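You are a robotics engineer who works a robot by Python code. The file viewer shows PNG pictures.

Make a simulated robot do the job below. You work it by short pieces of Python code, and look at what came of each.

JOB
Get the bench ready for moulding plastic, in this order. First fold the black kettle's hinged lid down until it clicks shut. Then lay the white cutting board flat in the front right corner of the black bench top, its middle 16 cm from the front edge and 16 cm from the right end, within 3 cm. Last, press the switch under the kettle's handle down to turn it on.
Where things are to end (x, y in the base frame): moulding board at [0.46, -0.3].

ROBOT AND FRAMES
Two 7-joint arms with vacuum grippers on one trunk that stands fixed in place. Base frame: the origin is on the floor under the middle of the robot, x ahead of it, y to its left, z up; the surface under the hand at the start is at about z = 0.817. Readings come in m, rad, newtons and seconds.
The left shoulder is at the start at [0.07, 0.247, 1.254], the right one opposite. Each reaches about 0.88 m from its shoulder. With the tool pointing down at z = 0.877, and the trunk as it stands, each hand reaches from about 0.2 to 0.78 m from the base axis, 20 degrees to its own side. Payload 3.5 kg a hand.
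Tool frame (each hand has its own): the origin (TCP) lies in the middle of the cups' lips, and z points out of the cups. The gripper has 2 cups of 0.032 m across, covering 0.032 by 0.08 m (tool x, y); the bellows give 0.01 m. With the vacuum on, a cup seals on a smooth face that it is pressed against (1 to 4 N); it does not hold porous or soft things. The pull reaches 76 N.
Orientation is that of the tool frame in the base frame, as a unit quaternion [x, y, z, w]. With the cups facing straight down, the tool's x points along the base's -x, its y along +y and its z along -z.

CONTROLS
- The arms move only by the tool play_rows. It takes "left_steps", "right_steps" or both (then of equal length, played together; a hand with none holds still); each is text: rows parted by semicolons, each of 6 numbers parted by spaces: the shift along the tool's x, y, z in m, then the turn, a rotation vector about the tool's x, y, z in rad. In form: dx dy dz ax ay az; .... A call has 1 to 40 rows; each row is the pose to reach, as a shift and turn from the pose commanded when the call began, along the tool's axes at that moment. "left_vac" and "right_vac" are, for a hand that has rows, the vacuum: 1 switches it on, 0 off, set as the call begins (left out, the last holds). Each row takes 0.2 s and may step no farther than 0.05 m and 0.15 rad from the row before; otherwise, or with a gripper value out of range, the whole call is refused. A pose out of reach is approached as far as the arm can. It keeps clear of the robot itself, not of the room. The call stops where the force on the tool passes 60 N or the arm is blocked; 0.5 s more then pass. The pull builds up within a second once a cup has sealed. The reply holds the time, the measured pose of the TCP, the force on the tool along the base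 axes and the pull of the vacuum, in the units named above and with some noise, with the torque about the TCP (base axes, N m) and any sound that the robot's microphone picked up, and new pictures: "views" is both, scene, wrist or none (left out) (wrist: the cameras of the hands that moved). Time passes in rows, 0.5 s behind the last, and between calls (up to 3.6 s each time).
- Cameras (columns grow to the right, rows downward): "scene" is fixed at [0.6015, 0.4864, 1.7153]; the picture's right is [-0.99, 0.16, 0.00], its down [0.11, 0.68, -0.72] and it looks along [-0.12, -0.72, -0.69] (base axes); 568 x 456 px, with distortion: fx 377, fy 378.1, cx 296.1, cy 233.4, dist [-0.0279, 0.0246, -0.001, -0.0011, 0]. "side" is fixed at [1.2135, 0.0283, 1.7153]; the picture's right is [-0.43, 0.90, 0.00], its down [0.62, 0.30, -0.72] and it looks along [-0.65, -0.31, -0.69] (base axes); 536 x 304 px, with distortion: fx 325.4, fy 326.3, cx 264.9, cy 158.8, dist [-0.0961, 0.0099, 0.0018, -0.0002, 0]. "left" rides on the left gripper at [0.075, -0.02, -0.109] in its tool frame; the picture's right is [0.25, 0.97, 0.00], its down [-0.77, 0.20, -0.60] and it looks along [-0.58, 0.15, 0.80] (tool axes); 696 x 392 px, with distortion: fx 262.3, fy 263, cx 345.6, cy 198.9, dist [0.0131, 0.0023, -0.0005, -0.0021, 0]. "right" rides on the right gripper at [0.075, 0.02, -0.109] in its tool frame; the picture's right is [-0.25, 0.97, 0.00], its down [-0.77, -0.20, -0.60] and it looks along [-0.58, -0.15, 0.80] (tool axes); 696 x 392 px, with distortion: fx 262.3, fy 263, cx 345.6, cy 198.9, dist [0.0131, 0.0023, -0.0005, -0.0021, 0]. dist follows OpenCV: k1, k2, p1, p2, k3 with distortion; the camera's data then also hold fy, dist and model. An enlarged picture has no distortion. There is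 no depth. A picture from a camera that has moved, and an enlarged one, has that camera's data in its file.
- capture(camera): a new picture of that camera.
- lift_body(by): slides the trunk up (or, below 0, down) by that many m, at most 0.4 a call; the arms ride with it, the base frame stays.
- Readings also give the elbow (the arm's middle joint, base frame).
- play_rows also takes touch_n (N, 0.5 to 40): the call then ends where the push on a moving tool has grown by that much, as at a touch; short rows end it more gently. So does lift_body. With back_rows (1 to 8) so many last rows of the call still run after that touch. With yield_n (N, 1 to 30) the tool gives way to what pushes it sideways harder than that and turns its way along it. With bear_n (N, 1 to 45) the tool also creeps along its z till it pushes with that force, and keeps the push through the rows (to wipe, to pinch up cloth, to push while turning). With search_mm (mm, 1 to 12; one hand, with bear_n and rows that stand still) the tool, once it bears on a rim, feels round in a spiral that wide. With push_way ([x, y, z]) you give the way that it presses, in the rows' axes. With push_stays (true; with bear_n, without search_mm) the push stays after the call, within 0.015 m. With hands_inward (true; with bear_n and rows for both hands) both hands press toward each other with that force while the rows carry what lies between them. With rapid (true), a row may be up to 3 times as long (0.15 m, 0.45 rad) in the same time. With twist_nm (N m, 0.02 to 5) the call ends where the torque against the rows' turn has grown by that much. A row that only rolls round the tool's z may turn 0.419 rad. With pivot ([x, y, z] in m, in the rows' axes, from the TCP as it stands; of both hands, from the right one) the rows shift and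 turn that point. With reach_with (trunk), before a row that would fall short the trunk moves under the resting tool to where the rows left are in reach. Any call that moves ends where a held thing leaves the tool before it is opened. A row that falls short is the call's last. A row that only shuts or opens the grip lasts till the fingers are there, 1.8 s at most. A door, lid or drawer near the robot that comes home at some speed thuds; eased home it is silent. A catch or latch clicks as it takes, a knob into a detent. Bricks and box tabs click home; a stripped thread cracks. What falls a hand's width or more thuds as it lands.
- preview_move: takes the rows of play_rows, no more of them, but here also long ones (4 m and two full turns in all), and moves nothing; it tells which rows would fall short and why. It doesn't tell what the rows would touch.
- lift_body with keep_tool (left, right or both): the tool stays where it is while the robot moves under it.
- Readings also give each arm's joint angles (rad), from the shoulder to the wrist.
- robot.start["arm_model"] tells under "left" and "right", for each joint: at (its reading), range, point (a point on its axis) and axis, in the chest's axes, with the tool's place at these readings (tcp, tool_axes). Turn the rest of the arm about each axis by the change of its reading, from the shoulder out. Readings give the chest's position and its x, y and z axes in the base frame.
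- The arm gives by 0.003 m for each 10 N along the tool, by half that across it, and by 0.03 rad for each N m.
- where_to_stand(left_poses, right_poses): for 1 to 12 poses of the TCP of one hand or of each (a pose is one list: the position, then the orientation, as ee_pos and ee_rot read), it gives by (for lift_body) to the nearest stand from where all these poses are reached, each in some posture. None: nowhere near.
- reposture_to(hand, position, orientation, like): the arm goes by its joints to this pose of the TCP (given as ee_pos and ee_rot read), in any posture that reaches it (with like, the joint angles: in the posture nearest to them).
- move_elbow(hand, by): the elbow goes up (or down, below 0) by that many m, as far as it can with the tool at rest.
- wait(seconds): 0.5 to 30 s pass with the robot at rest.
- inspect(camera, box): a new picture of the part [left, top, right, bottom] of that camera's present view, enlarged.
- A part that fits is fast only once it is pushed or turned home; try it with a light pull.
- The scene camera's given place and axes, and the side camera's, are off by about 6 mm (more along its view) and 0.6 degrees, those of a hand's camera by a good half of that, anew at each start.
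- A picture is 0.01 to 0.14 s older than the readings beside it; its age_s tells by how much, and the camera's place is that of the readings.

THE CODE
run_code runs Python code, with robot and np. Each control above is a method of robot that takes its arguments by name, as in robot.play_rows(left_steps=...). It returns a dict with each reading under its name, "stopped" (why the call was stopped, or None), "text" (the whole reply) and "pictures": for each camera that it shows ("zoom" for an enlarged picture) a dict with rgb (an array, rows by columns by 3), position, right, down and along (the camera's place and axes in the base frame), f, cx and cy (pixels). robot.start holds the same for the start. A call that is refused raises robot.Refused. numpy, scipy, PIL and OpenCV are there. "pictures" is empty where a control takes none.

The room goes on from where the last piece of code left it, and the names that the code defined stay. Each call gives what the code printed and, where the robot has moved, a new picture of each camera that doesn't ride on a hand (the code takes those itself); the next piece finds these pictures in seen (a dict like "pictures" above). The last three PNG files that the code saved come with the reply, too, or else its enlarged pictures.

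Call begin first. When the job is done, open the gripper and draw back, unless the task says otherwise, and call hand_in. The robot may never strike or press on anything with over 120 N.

Request:
begin()

```text
The code runs in /workdir/runs/start0.
clock: 0.0
left_ee_pos: [0.4576, -0.0286, 1.2851]
left_ee_rot: [0.0, 1.0, 0.0, 0.0]
left_force: [-0.3, -1.2, 0.4]
left_wrist_torque: [0.03, 0.03, 0.0]
left_pull: 0.0
left_joint angles: [2.59, -0.063, 1.07, 1.506, 1.061, -1.051, 0.01]
left_elbow: [0.2674, 0.1981, 1.5471]
right_ee_pos: [0.4093, -0.485, 1.297]
right_ee_rot: [0.001, 1.0, -0.001, 0.0]
right_force: [-0.4, -0.5, 0.0]
right_wrist_torque: [0.01, 0.0, -0.02]
right_pull: 0.1
right_joint angles: [2.81, -0.04, -0.937, 1.78, -0.672, -1.098, -0.286]
right_elbow: [0.2052, -0.2566, 1.5887]
trunk travel left (down, up): [-0.75, 0.09]
chest position: [-0.0003, 0.0003, 1.2548]
chest axes: [[1.0, 0.0002, -0.0001], [-0.0002, 1.0, 0.0001], [0.0001, -0.0001, 1.0]]
at 0 s; pictures: scene, side
```

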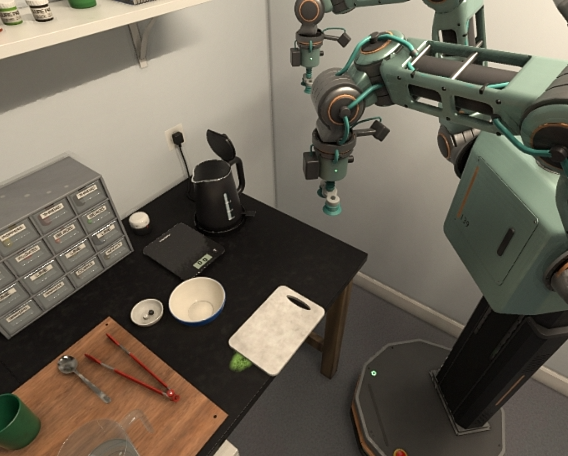

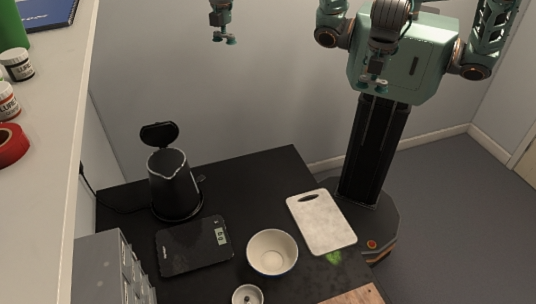

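```python
from PIL import Image
import cv2, json
print(robot.start.keys())
print(robot.start['arm_model'])
def save(p,name,scale=1):
    im=Image.fromarray(p['rgb'])
    if scale!=1: im=im.resize((int(im.width*scale),int(im.height*scale)),Image.LANCZOS)
    im.save(name)
r=robot.capture(camera='right'); pr0=r['pictures']['right']; print({k:v for k,v in pr0.items() if k!='rgb'})
save(pr0,'r.png',2)
r=robot.capture(camera='left'); pl0=r['pictures']['left']; save(pl0,'l.png',2)
r=robot.inspect(camera='scene',box=[160,110,290,250]); z1=r['pictures']['zoom']; save(z1,'z1.png'); print({k:v for k,v in z1.items() if k!='rgb'}, z1['rgb'].shape)
```

```text
dict_keys(['stopped', 'text', 'clock', 'left_ee_pos', 'left_ee_rot', 'left_force', 'left_wrist_torque', 'left_pull', 'left_joint angles', 'left_elbow', 'right_ee_pos', 'right_ee_rot', 'right_force', 'right_wrist_torque', 'right_pull', 'right_joint angles', 'right_elbow', 'trunk travel left (down, up)', 'chest position', 'chest axes', 'pictures', 'arm_model'])
{'left': {'at': [2.5892, -0.06266, 1.07006, 1.50552, 1.06186, -1.04982, 0.011], 'range': [[-1.15192, 2.96706], [-0.40143, 2.56563], [-2.56563, 2.56563], [0.03491, 2.51327], [-1.46608, 1.46608], [-2.00713, 2.00713], [-3.00197, 3.00197]], 'point': [[0.0698, 0.1744, 0.0001], [0.0698, 0.2469, 0.0], [0.1259, 0.2402, 0.0911], [0.2687, 0.1973, 0.2943], [0.3899, -0.0276, 0.2592], [0.4573, -0.0283, 0.2205], [0.4573, -0.0283, 0.1655]], 'axis': [[0.0, -1.0, 0.0001], [-0.8514, 0.0001, 0.5246], [-0.5235, 0.0626, -0.8497], [0.7627, 0.479, -0.4346], [0.4976, -0.0053, 0.8674], [-0.0107, -0.9999, 0.0], [-0.0001, 0.0, 1.0]], 'slides': [False, False, False, False, False, False, False], 'tcp': [0.4573, -0.0283, 0.0305], 'tool_axes': [[-1.0, -0.0003, -0.0001], [-0.0003, 1.0, 0.0], [0.0001, 0.0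, -1.0]]}, 'right': {'at': [2.81015, -0.03979, -0.93724, 1.78093, -0.67248, -1.09729, -0.28676], 'range': [[-1.15192, 2.96706], [-0.40143, 2.56563], [-2.56563, 2.56563], [0.03491, 2.51327], [-1.46608, 1.46608], [-2.00713, 2.00713], [-3.00197, 3.00197]], 'point': [[0.0698, -0.174, 0.0001], [0.0698, -0.2465, 0.0001], [0.1047, -0.2422, 0.1014], [0.2037, -0.2573, 0.3326], [0.3427, -0.4651, 0.2692], [0.409, -0.4848, 0.2338], [0.409, -0.4849, 0.1788]], 'axis': [[0.0, -1.0, 0.0001], [0.9456, 0.0, -0.3253], [0.3251, 0.04, 0.9448], [0.7544, 0.5915, -0.2846], [-0.4369, 0.1289, -0.8902], [-0.285, -0.9585, 0.0011], [0.0002, -0.0012, -1.0]], 'slides': [False, False, False, False, False, False, False], 'tcp': [0.409, -0.485, 0.0438], 'tool_axes': [[-1.0, 0.0022, -0.0002], [0.0022, 1.0, -0.0012], [0.0002, -0.0012, -1.0]]}}
{'position': array([ 0.3335, -0.4668,  1.4063]), 'right': array([ 0.2557,  0.9668, -0.0014]), 'down': array([ 0.7702, -0.2027,  0.6047]), 'along': array([ 0.5843, -0.1556, -0.7964]), 'f': 262.3, 'cx': 345.6, 'cy': 198.9, 'fy': 263.0, 'dist': array([ 0.0131,  0.0023, -0.0005, -0.0021,  0.    ]), 'model': 'radial', 'age_s': 0.106}
{'position': array([0.6015, 0.4864, 1.7153]), 'right': array([-0.9871,  0.1603,  0.    ]), 'down': array([ 0.1105,  0.6803, -0.7245]), 'along': array([-0.1161, -0.7152, -0.6892]), 'f': 1219.7, 'cx': 514.5, 'cy': 399.3, 'age_s': 0.092} (453, 568, 3)
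at 0 s; pictures: r.png, l.png, z1.png
```

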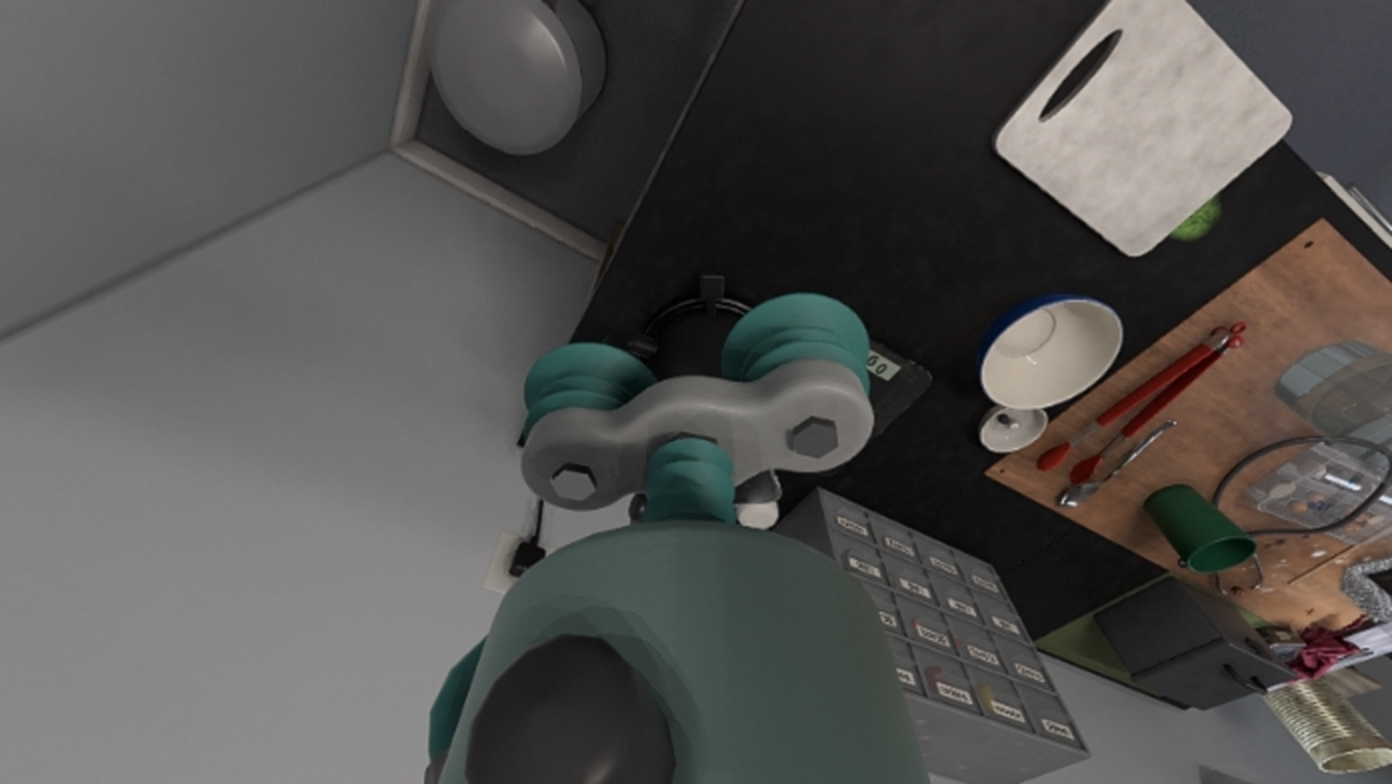

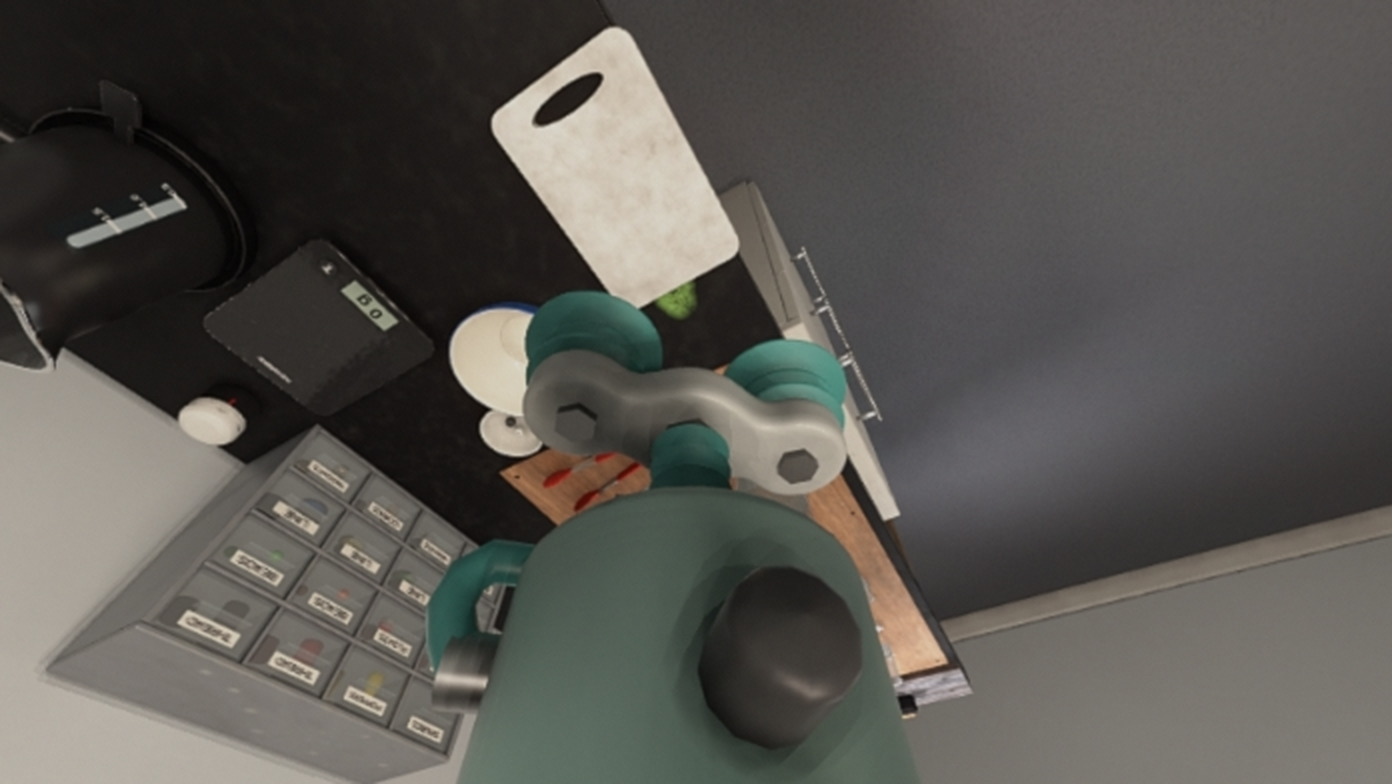

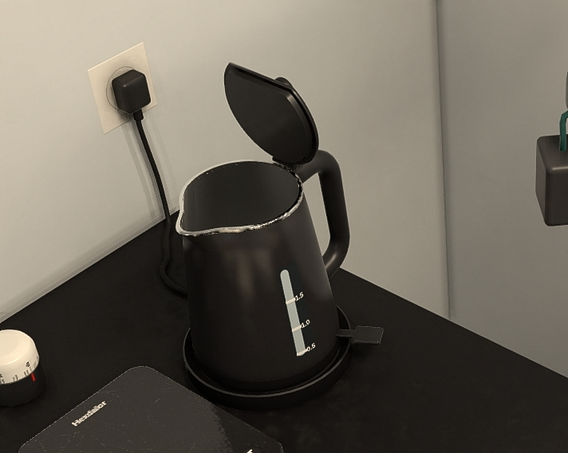

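```python
from scipy.spatial.transform import Rotation as Rot
def ray(p,u,v):
    f=p['f']; fy=p.get('fy',f)
    if 'dist' in p and p['dist'] is not None:
        K=np.array([[f,0,p['cx']],[0,fy,p['cy']],[0,0,1.]])
        x,y=cv2.undistortPoints(np.array([[[u,v]]],float),K,np.array(p['dist'],float))[0,0]
    else:
        x,y=(u-p['cx'])/f,(v-p['cy'])/fy
    d=x*np.array(p['right'])+y*np.array(p['down'])+np.array(p['along'])
    return np.array(p['position']),d/np.linalg.norm(d)
def onz(p,u,v,z):
    o,d=ray(p,u,v); return o+d*(z-o[2])/d[2]
def proj(p,P):
    P=np.atleast_2d(P)-np.array(p['position'])
    c=np.stack([P@np.array(p['right']),P@np.array(p['down']),P@np.array(p['along'])],1)
    f=p['f']; fy=p.get('fy',f)
    K=np.array([[f,0,p['cx']],[0,fy,p['cy']],[0,0,1.]])
    d=np.array(p['dist'],float) if 'dist' in p else np.zeros(5)
    return cv2.projectPoints(c,np.zeros(3),np.zeros(3),K,d)[0][:,0]
def tri(*obs):
    A=np.zeros((3,3));b=np.zeros(3);R=[]
    for p,u,v in obs:
        o,d=ray(p,u,v);M=np.eye(3)-np.outer(d,d);A+=M;b+=M@o;R.append((o,M))
    X=np.linalg.solve(A,b)
    return X,[round(float(np.linalg.norm(M@(X-o))),4) for o,M in R]
np.set_printoptions(precision=4,suppress=True)
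r=robot.inspect(camera='side',box=[115,110,235,230]); z2=r['pictures']['zoom']; save(z2,'z2.png',2); print(z2['rgb'].shape)
r=robot.inspect(camera='scene',box=[180,120,270,240]); z3=r['pictures']['zoom']; save(z3,'z3.png',2); print(z3['rgb'].shape)
r=robot.inspect(camera='scene',box=[215,230,385,390]); z4=r['pictures']['zoom']; save(z4,'z4.png',2); print(z4['rgb'].shape)
```

```text
(306, 536, 3)
(453, 568, 3)
(453, 568, 3)
at 0 s; pictures: z2.png, z3.png, z4.png
```

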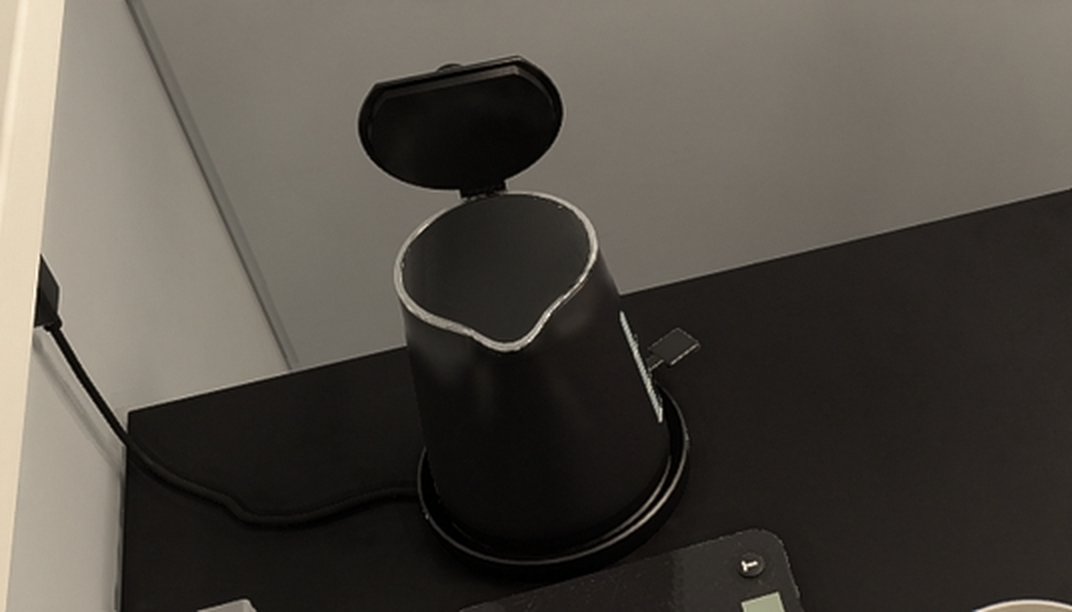

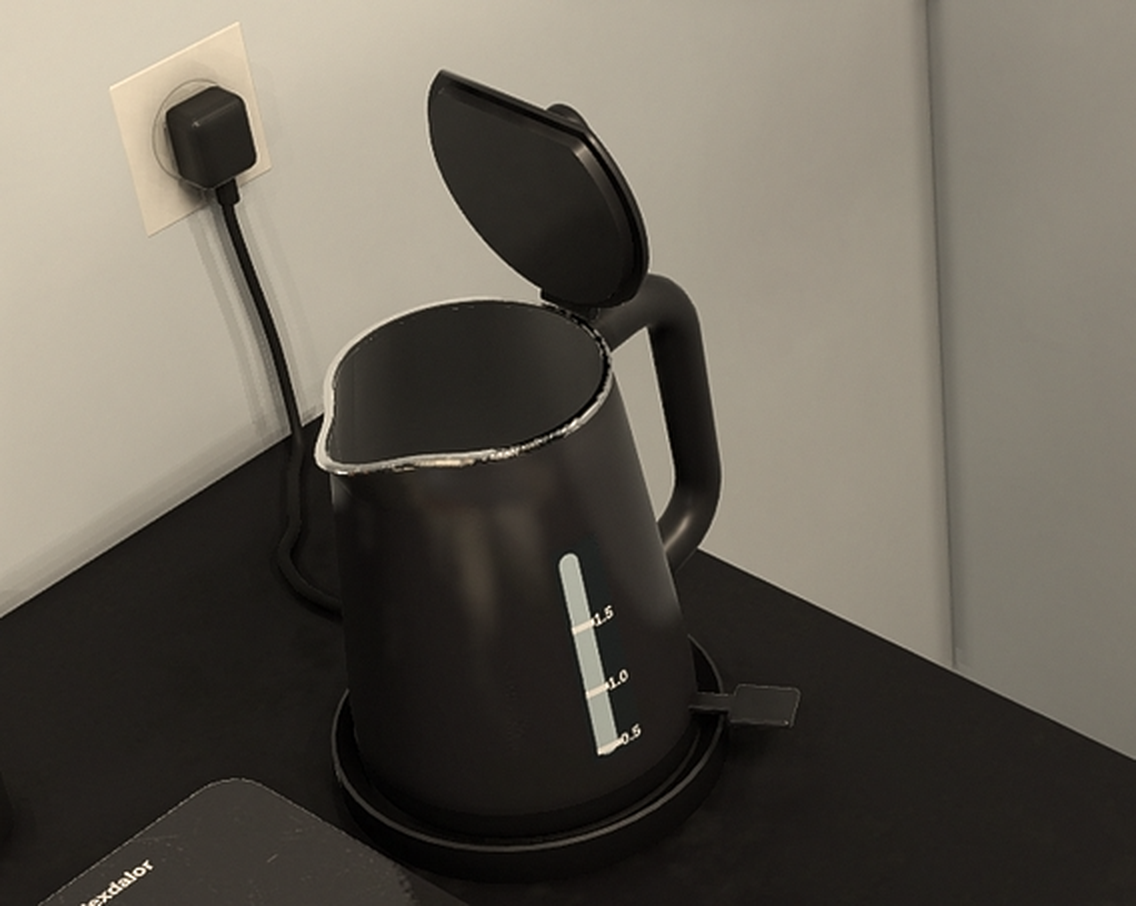

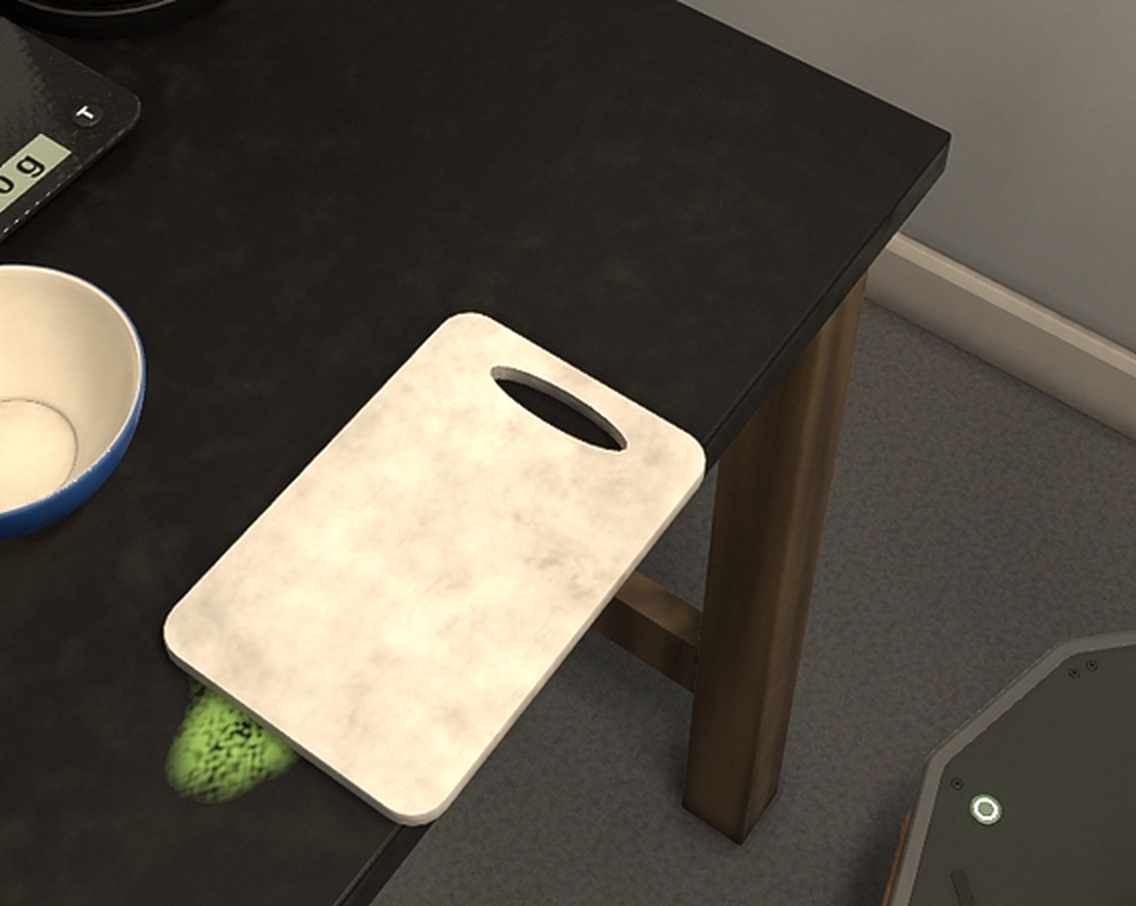

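```python
def o2(p,U,V,s=2): return (p,(U+.5)/s-.5,(V+.5)/s-.5)
print('spout',tri(o2(z2,510,350),o2(z3,322,466)))
print('lid corner A (toward wall)',tri(o2(z2,376,84),o2(z3,443,70)))
print('lid corner B',tri(o2(z2,520,56),o2(z3,585,127)))
print('knob',tri(o2(z2,450,66),o2(z3,562,108)))
print('hinge',tri(o2(z2,484,192),o2(z3,570,308)))
print('switch',tri(o2(z2,675,346),o2(z3,765,706),o2(pr0,712,288),o2(pl0,120,100)))
print('switch',tri(o2(z2,675,346),o2(z3,765,706)))
sc=robot.start['pictures']['scene']; sd=robot.start['pictures']['side']
print('corner',tri(o2(z4,950,133),(sd,293,144)))
for n,(p,u,v) in dict(corner=o2(z4,950,133),e1=o2(z4,680,0),e2=o2(z4,705,442),e3=o2(z4,338,900),back=o2(z2,128,412),r1=o2(z2,1070,189),c2=(sd,293,144),rr=o2(pr0,742,0),rr2=o2(pr0,575,338)).items():
    print(n,onz(p,u,v,0.817))
for n,(U,V) in dict(a=(468,303),b=(715,450),c=(422,835),d=(155,632)).items(): print(n,onz(*o2(z4,U,V),0.827))
for n,(U,V) in dict(a=(486,113),b=(622,20),c=(743,250),d=(638,313)).items(): print(n,onz(*o2(pl0,U,V),0.827))
```

```text
spout (array([ 0.764 , -0.4922,  1.0361]), [0.002, 0.002])
lid corner A (toward wall) (array([ 0.6996, -0.6093,  1.1429]), [0.0025, 0.0025])
lid corner B (array([ 0.6436, -0.5506,  1.144 ]), [0.0028, 0.0028])
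knob (array([ 0.6536, -0.5982,  1.1277]), [0.0025, 0.0025])
hinge (array([ 0.6622, -0.5907,  1.0372]), [0.0024, 0.0024])
switch (array([ 0.5922, -0.5176,  0.8593]), [0.0042, 0.0075, 0.0062, 0.0067])
switch (array([ 0.5975, -0.5188,  0.8643]), [0.0015, 0.0015])
corner (array([ 0.2369, -0.3078,  0.8207]), [0.0022, 0.0022])
corner [ 0.2337 -0.3137  0.817 ]
e1 [ 0.3651 -0.4495  0.817 ]
e2 [ 0.4201 -0.126   0.817 ]
e3 [0.625  0.0785 0.817 ]
back [ 0.7896 -0.8685  0.817 ]
r1 [ 0.274  -0.3505  0.817 ]
c2 [ 0.2355 -0.3073  0.817 ]
rr [ 0.3481 -0.4246  0.817 ]
rr2 [ 0.6328 -0.7031  0.817 ]
a [ 0.5275 -0.2261  0.827 ]
b [ 0.4182 -0.1136  0.827 ]
c [0.5863 0.0606 0.827 ]
d [ 0.6973 -0.0564  0.827 ]
a [ 0.5183 -0.2167  0.827 ]
b [ 0.4142 -0.1036  0.827 ]
c [0.5836 0.0626 0.827 ]
d [ 0.6904 -0.0357  0.827 ]
at 0 s; pictures: none, as the robot has not moved
```

```python
A=np.array([1,1,0])/2**.5; N=np.array([1,-1,0])/2**.5; Z=np.array([0,0,1.])
def B(P): P=np.array(P); return np.array([P@A,P@N,P@Z])
def W(a,n,z): return a*A+n*N+z*Z
print('floor corner',B(onz(*o2(pr0,395,150),0.08)),B(onz(*o2(pr0,420,140),0.0)))
for n,P in dict(hinge=[0.6622,-0.5907,1.0372],spout=[0.764,-0.4922,1.0361],A=[0.6996,-0.6093,1.1429],Bc=[0.6436,-0.5506,1.144],knob=[0.6536,-0.5982,1.1277],sw=[0.5975,-0.5188,0.8643],corner=[0.2355,-0.309,0.817],back=[0.7896,-0.8685,0.817]).items(): print(n,B(P))
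save(sc,'sc.png',2); save(sd,'sd.png',2)
```

```text
floor corner [-0.546  1.16   0.08 ] [-0.5259  1.1418  0.    ]
hinge [0.0506 0.8859 1.0372]
spout [0.1922 0.8883 1.0361]
A [0.0639 0.9255 1.1429]
Bc [0.0658 0.8444 1.144 ]
knob [0.0392 0.8852 1.1277]
sw [0.0556 0.7893 0.8643]
corner [-0.052  0.385  0.817]
back [-0.0558  1.1725  0.817 ]
at 0 s; pictures: sc.png, sd.png
```

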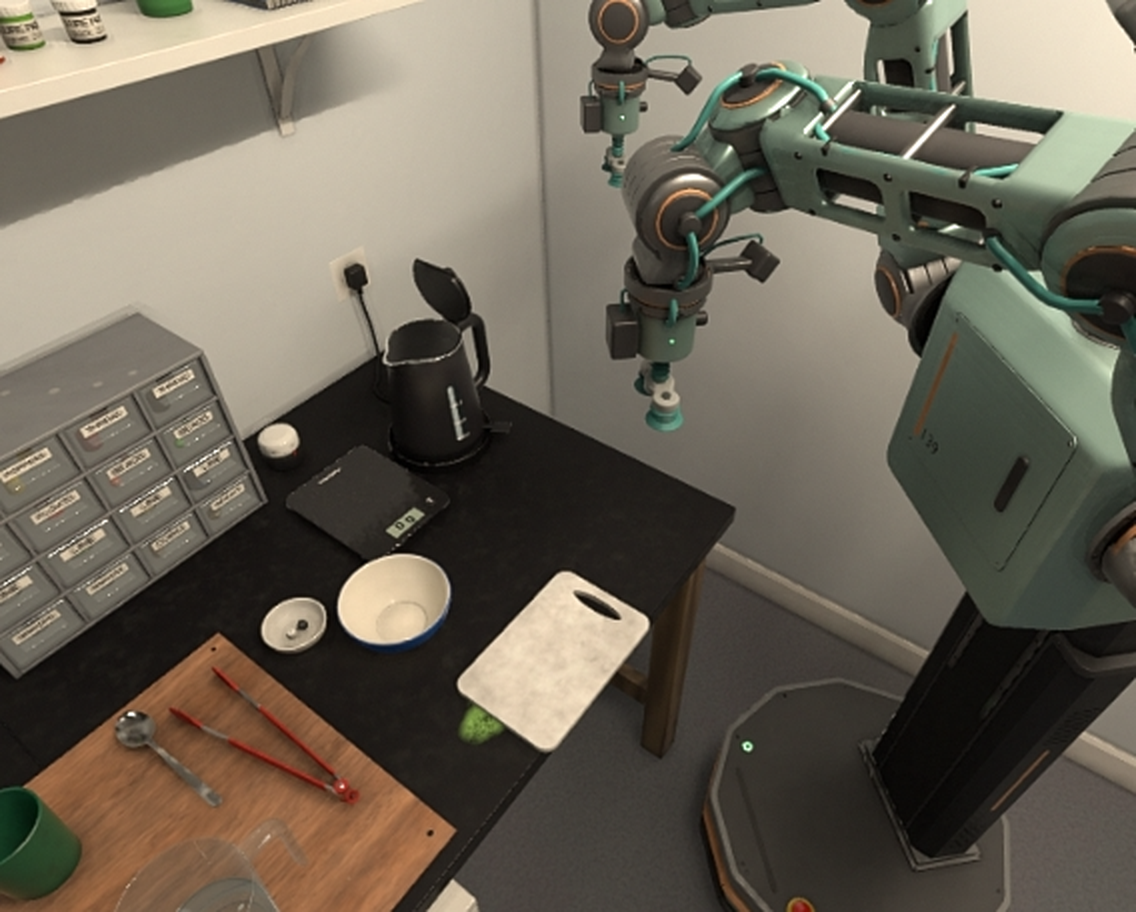

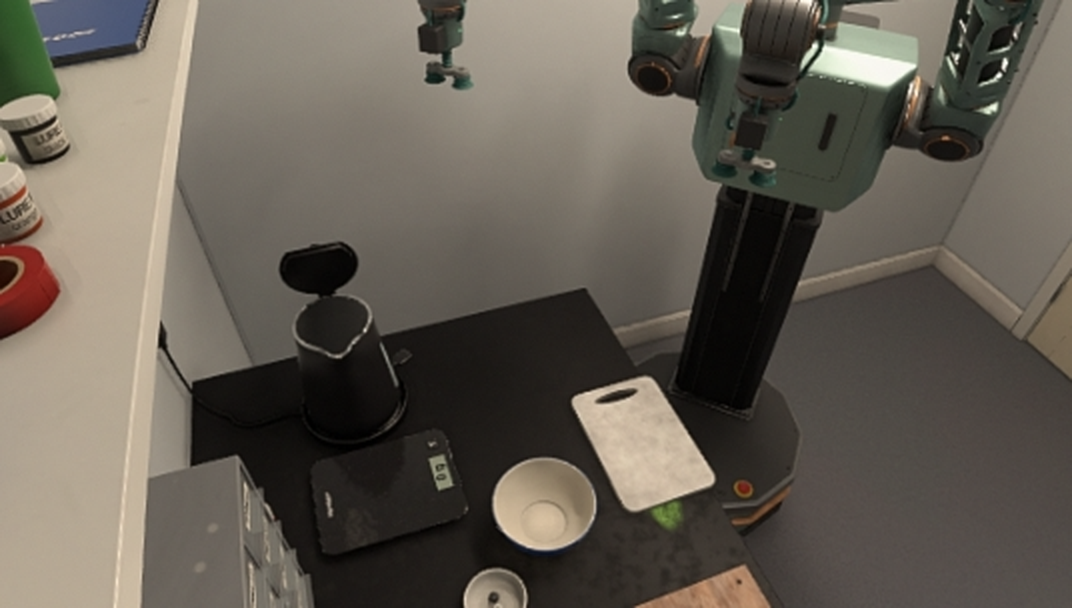

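```python
# shelf front top edge: line along A; intersect in (n,z)
def nz(p,u,v):
    o,d=ray(p,u,v); return B(o),B(d)
o1,d1=nz(*o2(sc,200,47)); o2_,d2=nz(*o2(sd,168,170))
t=np.linalg.solve(np.array([d1[1:],-d2[1:]]).T,o2_[1:]-o1[1:]); print('shelf',o1+d1*t[0],o2_+d2*t[1])
o,d=nz(*o2(sc,420,0)); print(o+d*((o1+d1*t[0])[1]-o[1])/d[1])
def frame(zdir,xdir):
    z=np.array(zdir,float);z/=np.linalg.norm(z);x=np.array(xdir,float);x-=z*(x@z);x/=np.linalg.norm(x);return Rot.from_matrix(np.stack([x,np.cross(z,x),z],1))
state={'right':(np.array(robot.start['right_ee_pos']),Rot.from_quat(robot.start['right_ee_rot'])),'left':(np.array(robot.start['left_ee_pos']),Rot.from_quat(robot.start['left_ee_rot']))}
def rows_for(hand,poses):
    p0,R0=state[hand]
    return '; '.join(' '.join('%.5f'%x for x in np.r_[R0.inv().apply(p-p0),(R0.inv()*R).as_rotvec()]) for p,R in poses)
def interp(p0,R0,p1,R1,ds=0.03,da=0.1):
    rv=(R0.inv()*R1).as_rotvec()
    n=max(1,int(np.ceil(max(np.linalg.norm(p1-p0)/ds,np.linalg.norm(rv)/da))))
    return [(p0+(p1-p0)*i/n,R0*Rot.from_rotvec(rv*i/n)) for i in range(1,n+1)]
for tilt in [0,30,45,60,80]:
    th=np.radians(tilt); zd=A*np.sin(th)-Z*np.cos(th)
    for nm,xd in dict(negA=-A*np.cos(th)-Z*np.sin(th),negN=-N).items():
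        R=frame(zd,xd); p=W(0.02,0.886,1.12)
        r=robot.preview_move(right_steps=rows_for('right',[(p,R)]))
        print(tilt,nm,r['text'])
```

```text
shelf [0.2895 0.9477 1.4855] [0.4249 0.9477 1.4855]
[-0.037   0.9477  1.4744]
0 negA every row is in reach
0 negN every row is in reach
30 negA every row is in reach
30 negN every row is in reach
45 negA every row is in reach
45 negN every row is in reach
60 negA every row is in reach
60 negN every row is in reach
80 negA every row is in reach
80 negN every row is in reach
at 0 s; pictures: scene, side
```

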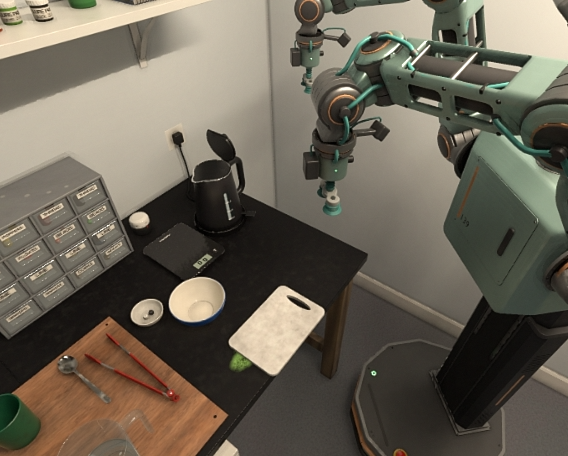

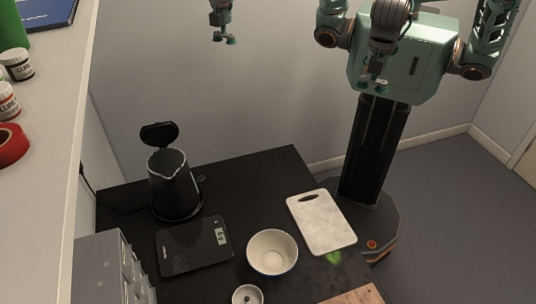

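```python
cmd={k:v for k,v in state.items()}
def upd(r):
    for h in ('left','right'):
        if h+'_ee_pos' in r: state[h]=(np.array(r[h+'_ee_pos']),Rot.from_quat(r[h+'_ee_rot']))
def rows_c(hand,poses):
    p0,R0=cmd[hand]
    return '; '.join(' '.join('%.5f'%x for x in np.r_[R0.inv().apply(p-p0),(R0.inv()*R).as_rotvec()]) for p,R in poses)
def play(hand,poses,vac=None,quiet=False,**kw):
    args={hand+'_steps':rows_c(hand,poses)}
    if vac is not None: args[hand+'_vac']=vac
    r=robot.play_rows(**args,**kw); upd(r)
    p,R=state[hand]
    err=np.linalg.norm(p-poses[-1][0])
    if r['stopped'] or err>0.006: cmd[hand]=state[hand]
    else: cmd[hand]=poses[-1]
    extra=[l for l in r['text'].split('\n') if not any(l.startswith(k) for k in ('left_','right_','clock','trunk travel','chest'))]
    if not quiet: print('B',B(p),'err %.4f'%err,'rerr %.3f'%(R.inv()*poses[-1][1]).magnitude(),'F(B)',B(r[hand+'_force']).round(1),'pull',r[hand+'_pull'],'elbow',B(r[hand+'_elbow']).round(3),'stop',r['stopped'],extra)
    return r
def goto(hand,p,R=None,ds=0.03,da=0.1,**kw):
    p0,R0=cmd[hand]
    if R is None: R=R0
    return play(hand,interp(p0,R0,np.array(p),R,ds,da),**kw)
def Rt(tilt):
    th=np.radians(tilt); return frame(A*np.sin(th)-Z*np.cos(th),-A*np.cos(th)-Z*np.sin(th))
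def cap(c,name=None,s=2):
    p=robot.capture(camera=c)['pictures'][c]
    if name: save(p,name,s)
    return p
def zoom(c,box,name=None,s=2):
    p=robot.inspect(camera=c,box=box)['pictures']['zoom']
    if name: save(p,name,s)
    return p
r=goto('right',W(-0.06,0.74,1.24),Rt(20))
print(r['text'])
pr1=cap('right','r.png')
```

```text
B [-0.0592  0.74    1.2409] err 0.0012 rerr 0.005 F(B) [ 0.5 -0.5  0. ] pull 0.1 elbow [-0.125  0.453  1.533] stop None ["right joints allow a turn about the tool's z of: [5.236, -2.269]"]
clock: 2.5
left_ee_pos: [0.4577, -0.0283, 1.285]
left_ee_rot: [0.0, 1.0, 0.0, 0.0]
left_force: [0.5, 0.5, 0.2]
left_wrist_torque: [-0.03, -0.01, 0.0]
left_pull: 0.1
left_joint angles: [2.588, -0.063, 1.068, 1.504, 1.061, -1.051, 0.01]
left_elbow: [0.2674, 0.1981, 1.5471]
right_ee_pos: [0.4814, -0.5651, 1.2409]
right_ee_rot: [-0.376, 0.91, 0.068, 0.159]
right_force: [0.0, 0.7, 0.0]
right_wrist_torque: [-0.04, -0.02, -0.02]
right_pull: 0.1
right_joint angles: [2.676, 0.401, -0.895, 1.431, -0.941, -0.969, -0.909]
right_elbow: [0.2315, -0.4089, 1.533]
right joints allow a turn about the tool's z of: [5.236, -2.269]
trunk travel left (down, up): [-0.75, 0.09]
chest position: [-0.0006, 0.0007, 1.2548]
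chest axes: [[1.0, 0.0, -0.0001], [0.0, 1.0, -0.0003], [0.0001, 0.0003, 1.0]]
at 2 s; pictures: scene, side, r.png
```

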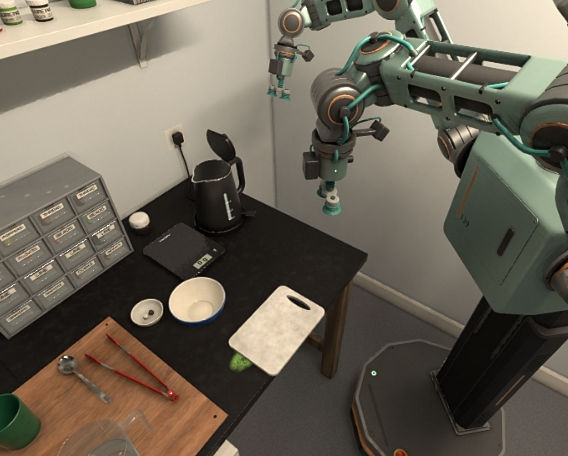

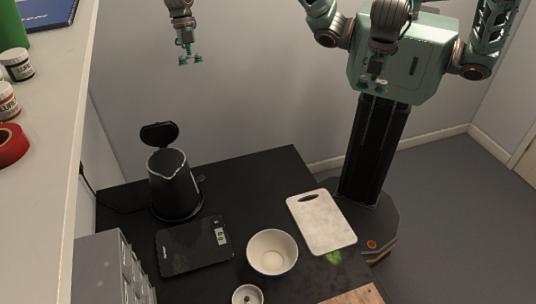

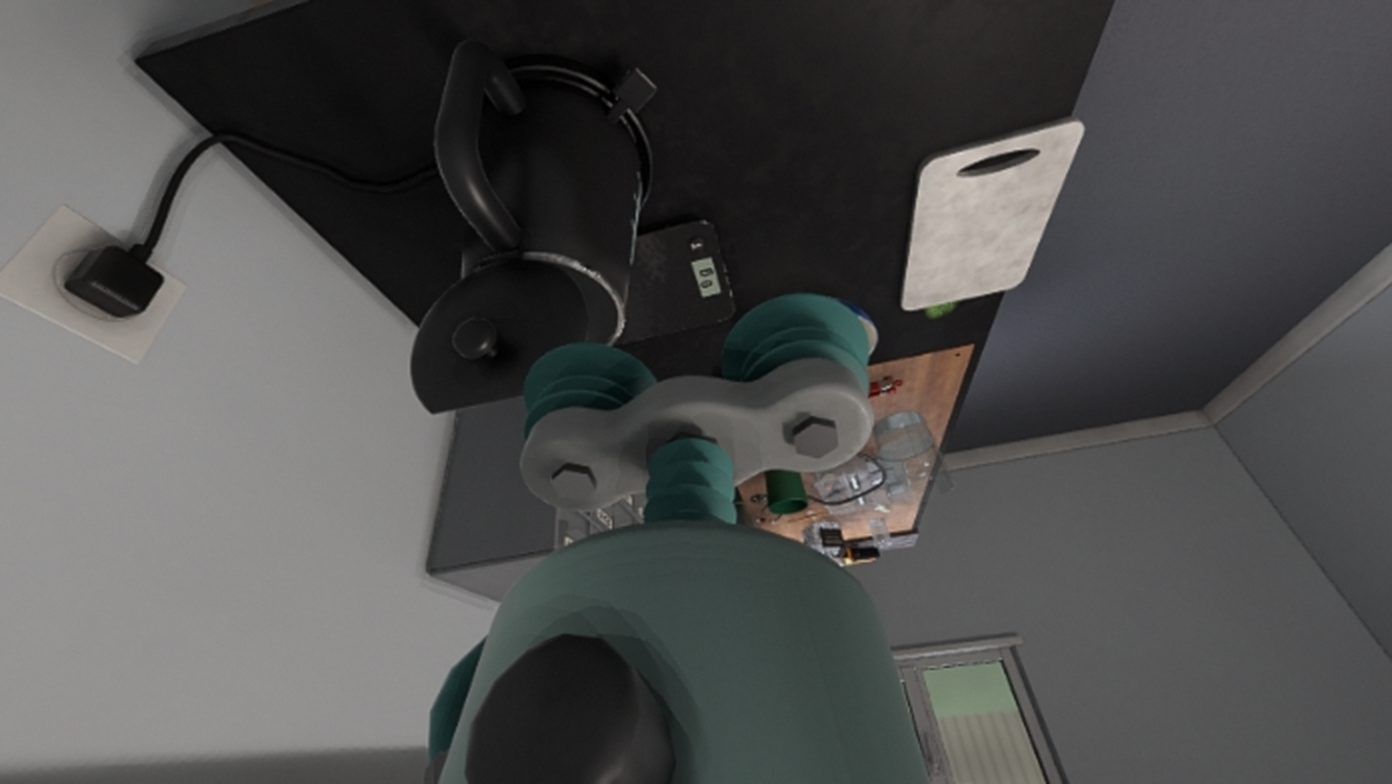

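```python
zr1=zoom('right',[190,10,350,220],'zr1.png')
r=goto('right',W(-0.085,0.85,1.19),Rt(50))
pr2=cap('right','r.png')
zr2=zoom('right',[220,0,440,200],'zr2.png')
```

```text
B [-0.0843  0.8492  1.1925] err 0.0027 rerr 0.007 F(B) [-0.7 -0.8  0.2] pull 0.1 elbow [-0.263  0.54   1.35 ] stop None ["right joints allow a turn about the tool's z of: [5.76, -2.618]"]
at 4 s; pictures: scene, side, zr1.png, r.png, zr2.png
```

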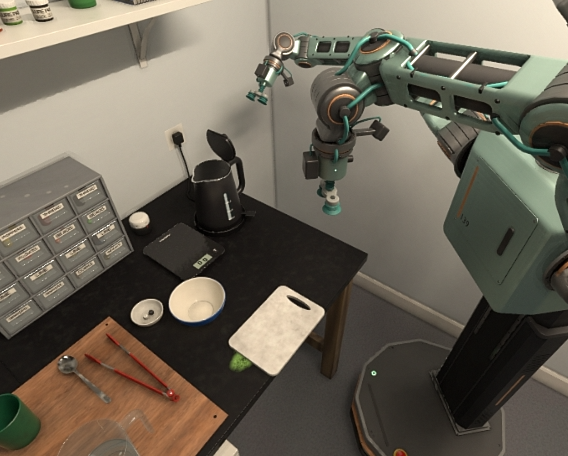

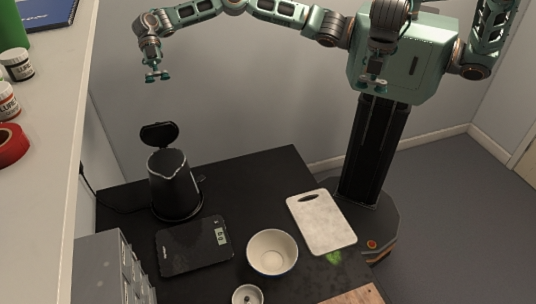

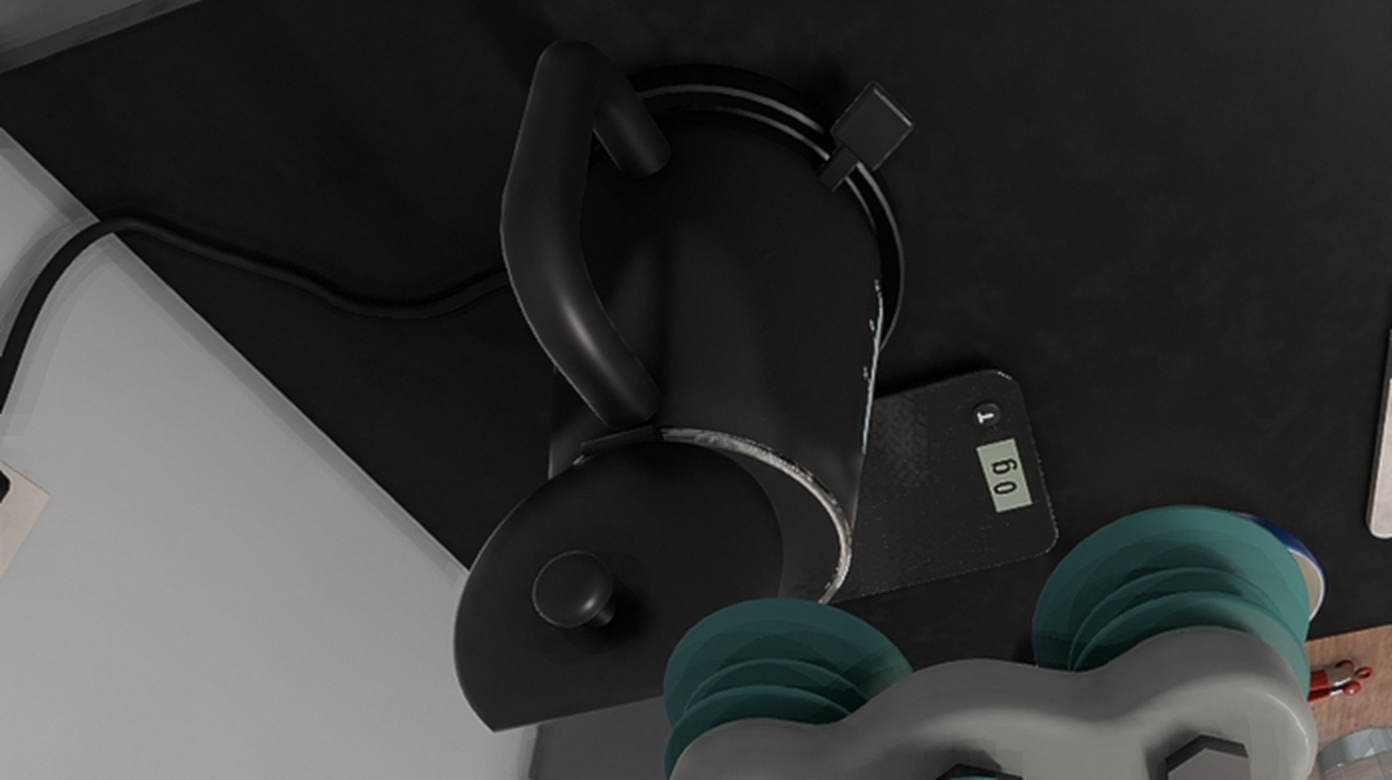

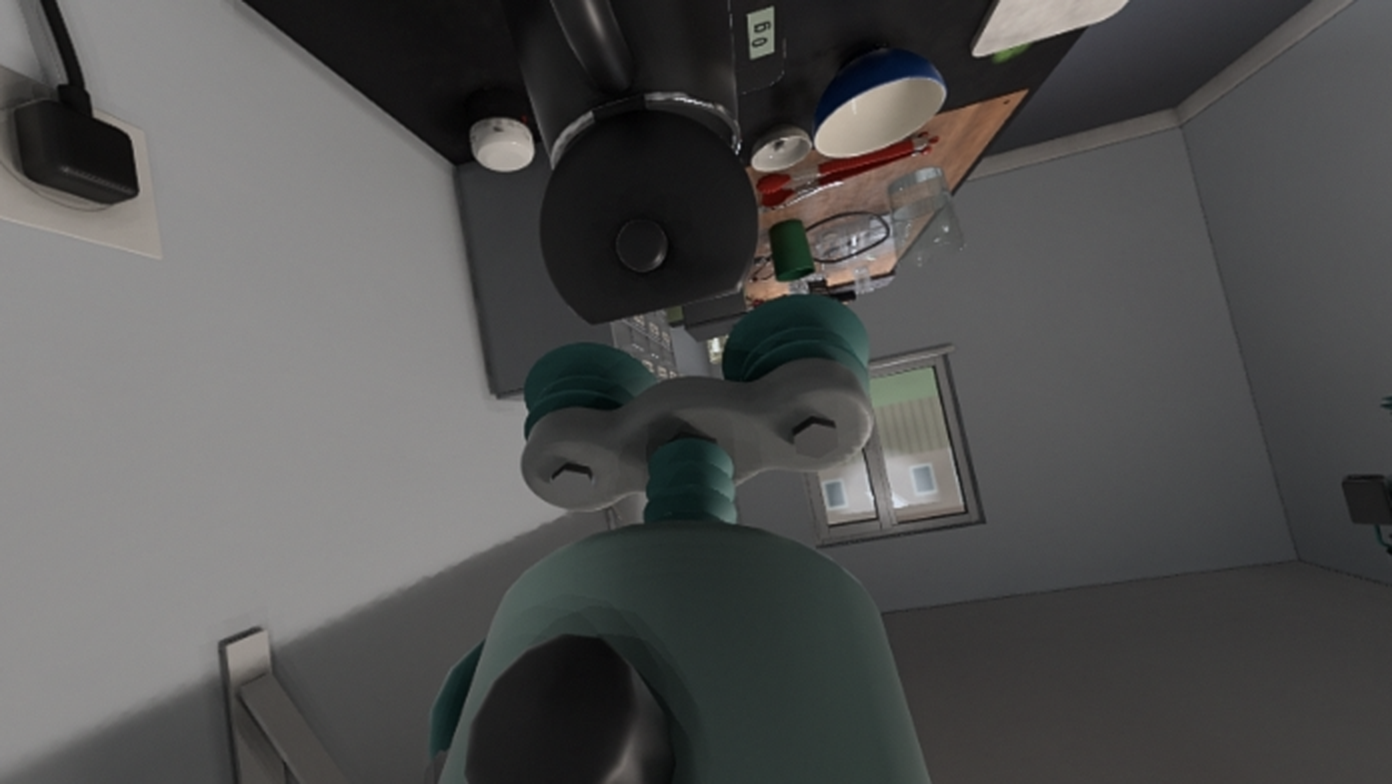

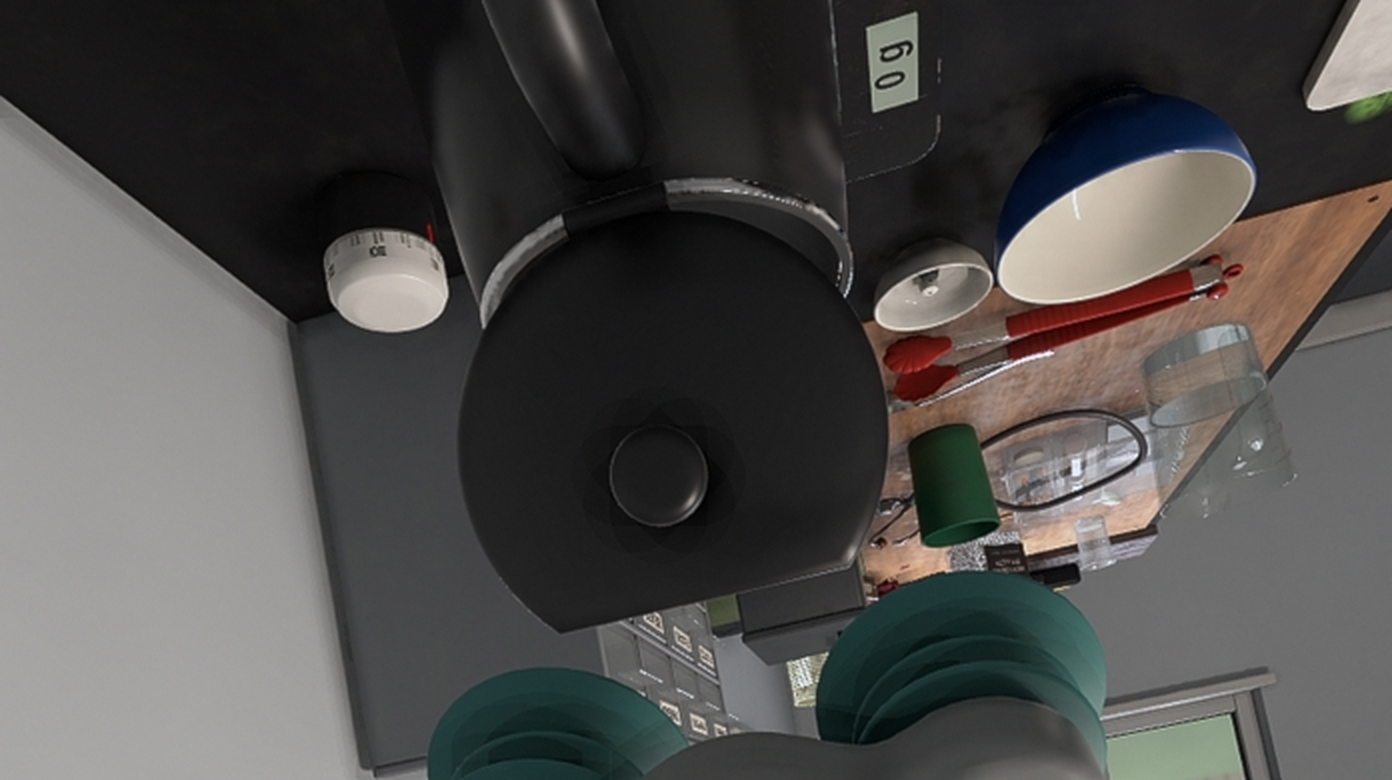

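```python
def T(n,*o):
    X,e=tri(*o); print(n,B(X),e); return X
T('knob',o2(zr1,573,589),o2(zr2,658,476))
T('cornerA',o2(zr1,494,730),o2(zr2,561,632))
T('cornerA all',o2(zr1,494,730),o2(zr2,561,632),o2(z2,376,84),o2(z3,443,70))
T('cornerB',o2(zr2,853,565),o2(z2,520,56),o2(z3,585,127))
T('hingeL',o2(zr1,583,443),o2(zr2,562,214))
T('hingeR',o2(zr1,660,428),o2(zr2,665,183))
T('sw',o2(zr1,873,128),o2(z2,675,346),o2(z3,765,706))
T('sw',o2(zr1,873,128),o2(pr0,712,288))
T('sw',o2(zr1,873,128),o2(pr0,712,288),o2(pl0,120,100))
```

```text
knob [0.0337 0.8794 1.1086] [0.002, 0.002]
cornerA [0.0604 0.9205 1.135 ] [0.0019, 0.0019]
cornerA all [0.0611 0.9238 1.1377] [0.0023, 0.0062, 0.002, 0.007]
cornerB [0.0618 0.842  1.1391] [0.0085, 0.0025, 0.0073]
hingeL [0.0421 0.8928 1.0291] [0.0019, 0.0019]
hingeR [0.0458 0.8645 1.0268] [0.0021, 0.0021]
sw [0.0515 0.7867 0.86  ] [0.0076, 0.0027, 0.0057]
sw [0.0572 0.7825 0.8459] [0.0022, 0.0022]
sw [0.0517 0.779  0.8582] [0.0024, 0.0038, 0.0018]
at 4 s; pictures: none, as the robot has not moved
```

```python
H=np.array([0.049,0.881,1.032])
def lidpose(ang,rad=0.076,nor=0.023,n=0.857):
    t=np.radians(ang)
    a=H[0]+rad*np.cos(t)-nor*np.sin(t); z=H[2]+rad*np.sin(t)+nor*np.cos(t)
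    return W(a,n,z),Rt(ang)
p,R=lidpose(84,nor=0.055)
print(B(p),robot.preview_move(right_steps=rows_c('right',[(p,R)]))['text'])
r=goto('right',p,R,ds=0.02,da=0.07)
print(r['right_joint angles'])
pr3=cap('right','r.png')
z5=zoom('scene',[180,90,320,200],'z5.png'); z6=zoom('side',[110,70,230,170],'z6.png')
```

```text
[0.0022 0.857  1.1133] every row is in reach
B [0.0008 0.8575 1.1149] err 0.0022 rerr 0.004 F(B) [0.1 0.6 0.5] pull 0.0 elbow [-0.258  0.555  1.204] stop None ["right joints allow a turn about the tool's z of: [5.76, -2.269]"]
[1.244, 1.236, 1.415, 0.778, -0.726, -1.159, -1.189]
at 7 s; pictures: scene, side, r.png, z5.png, z6.png
```

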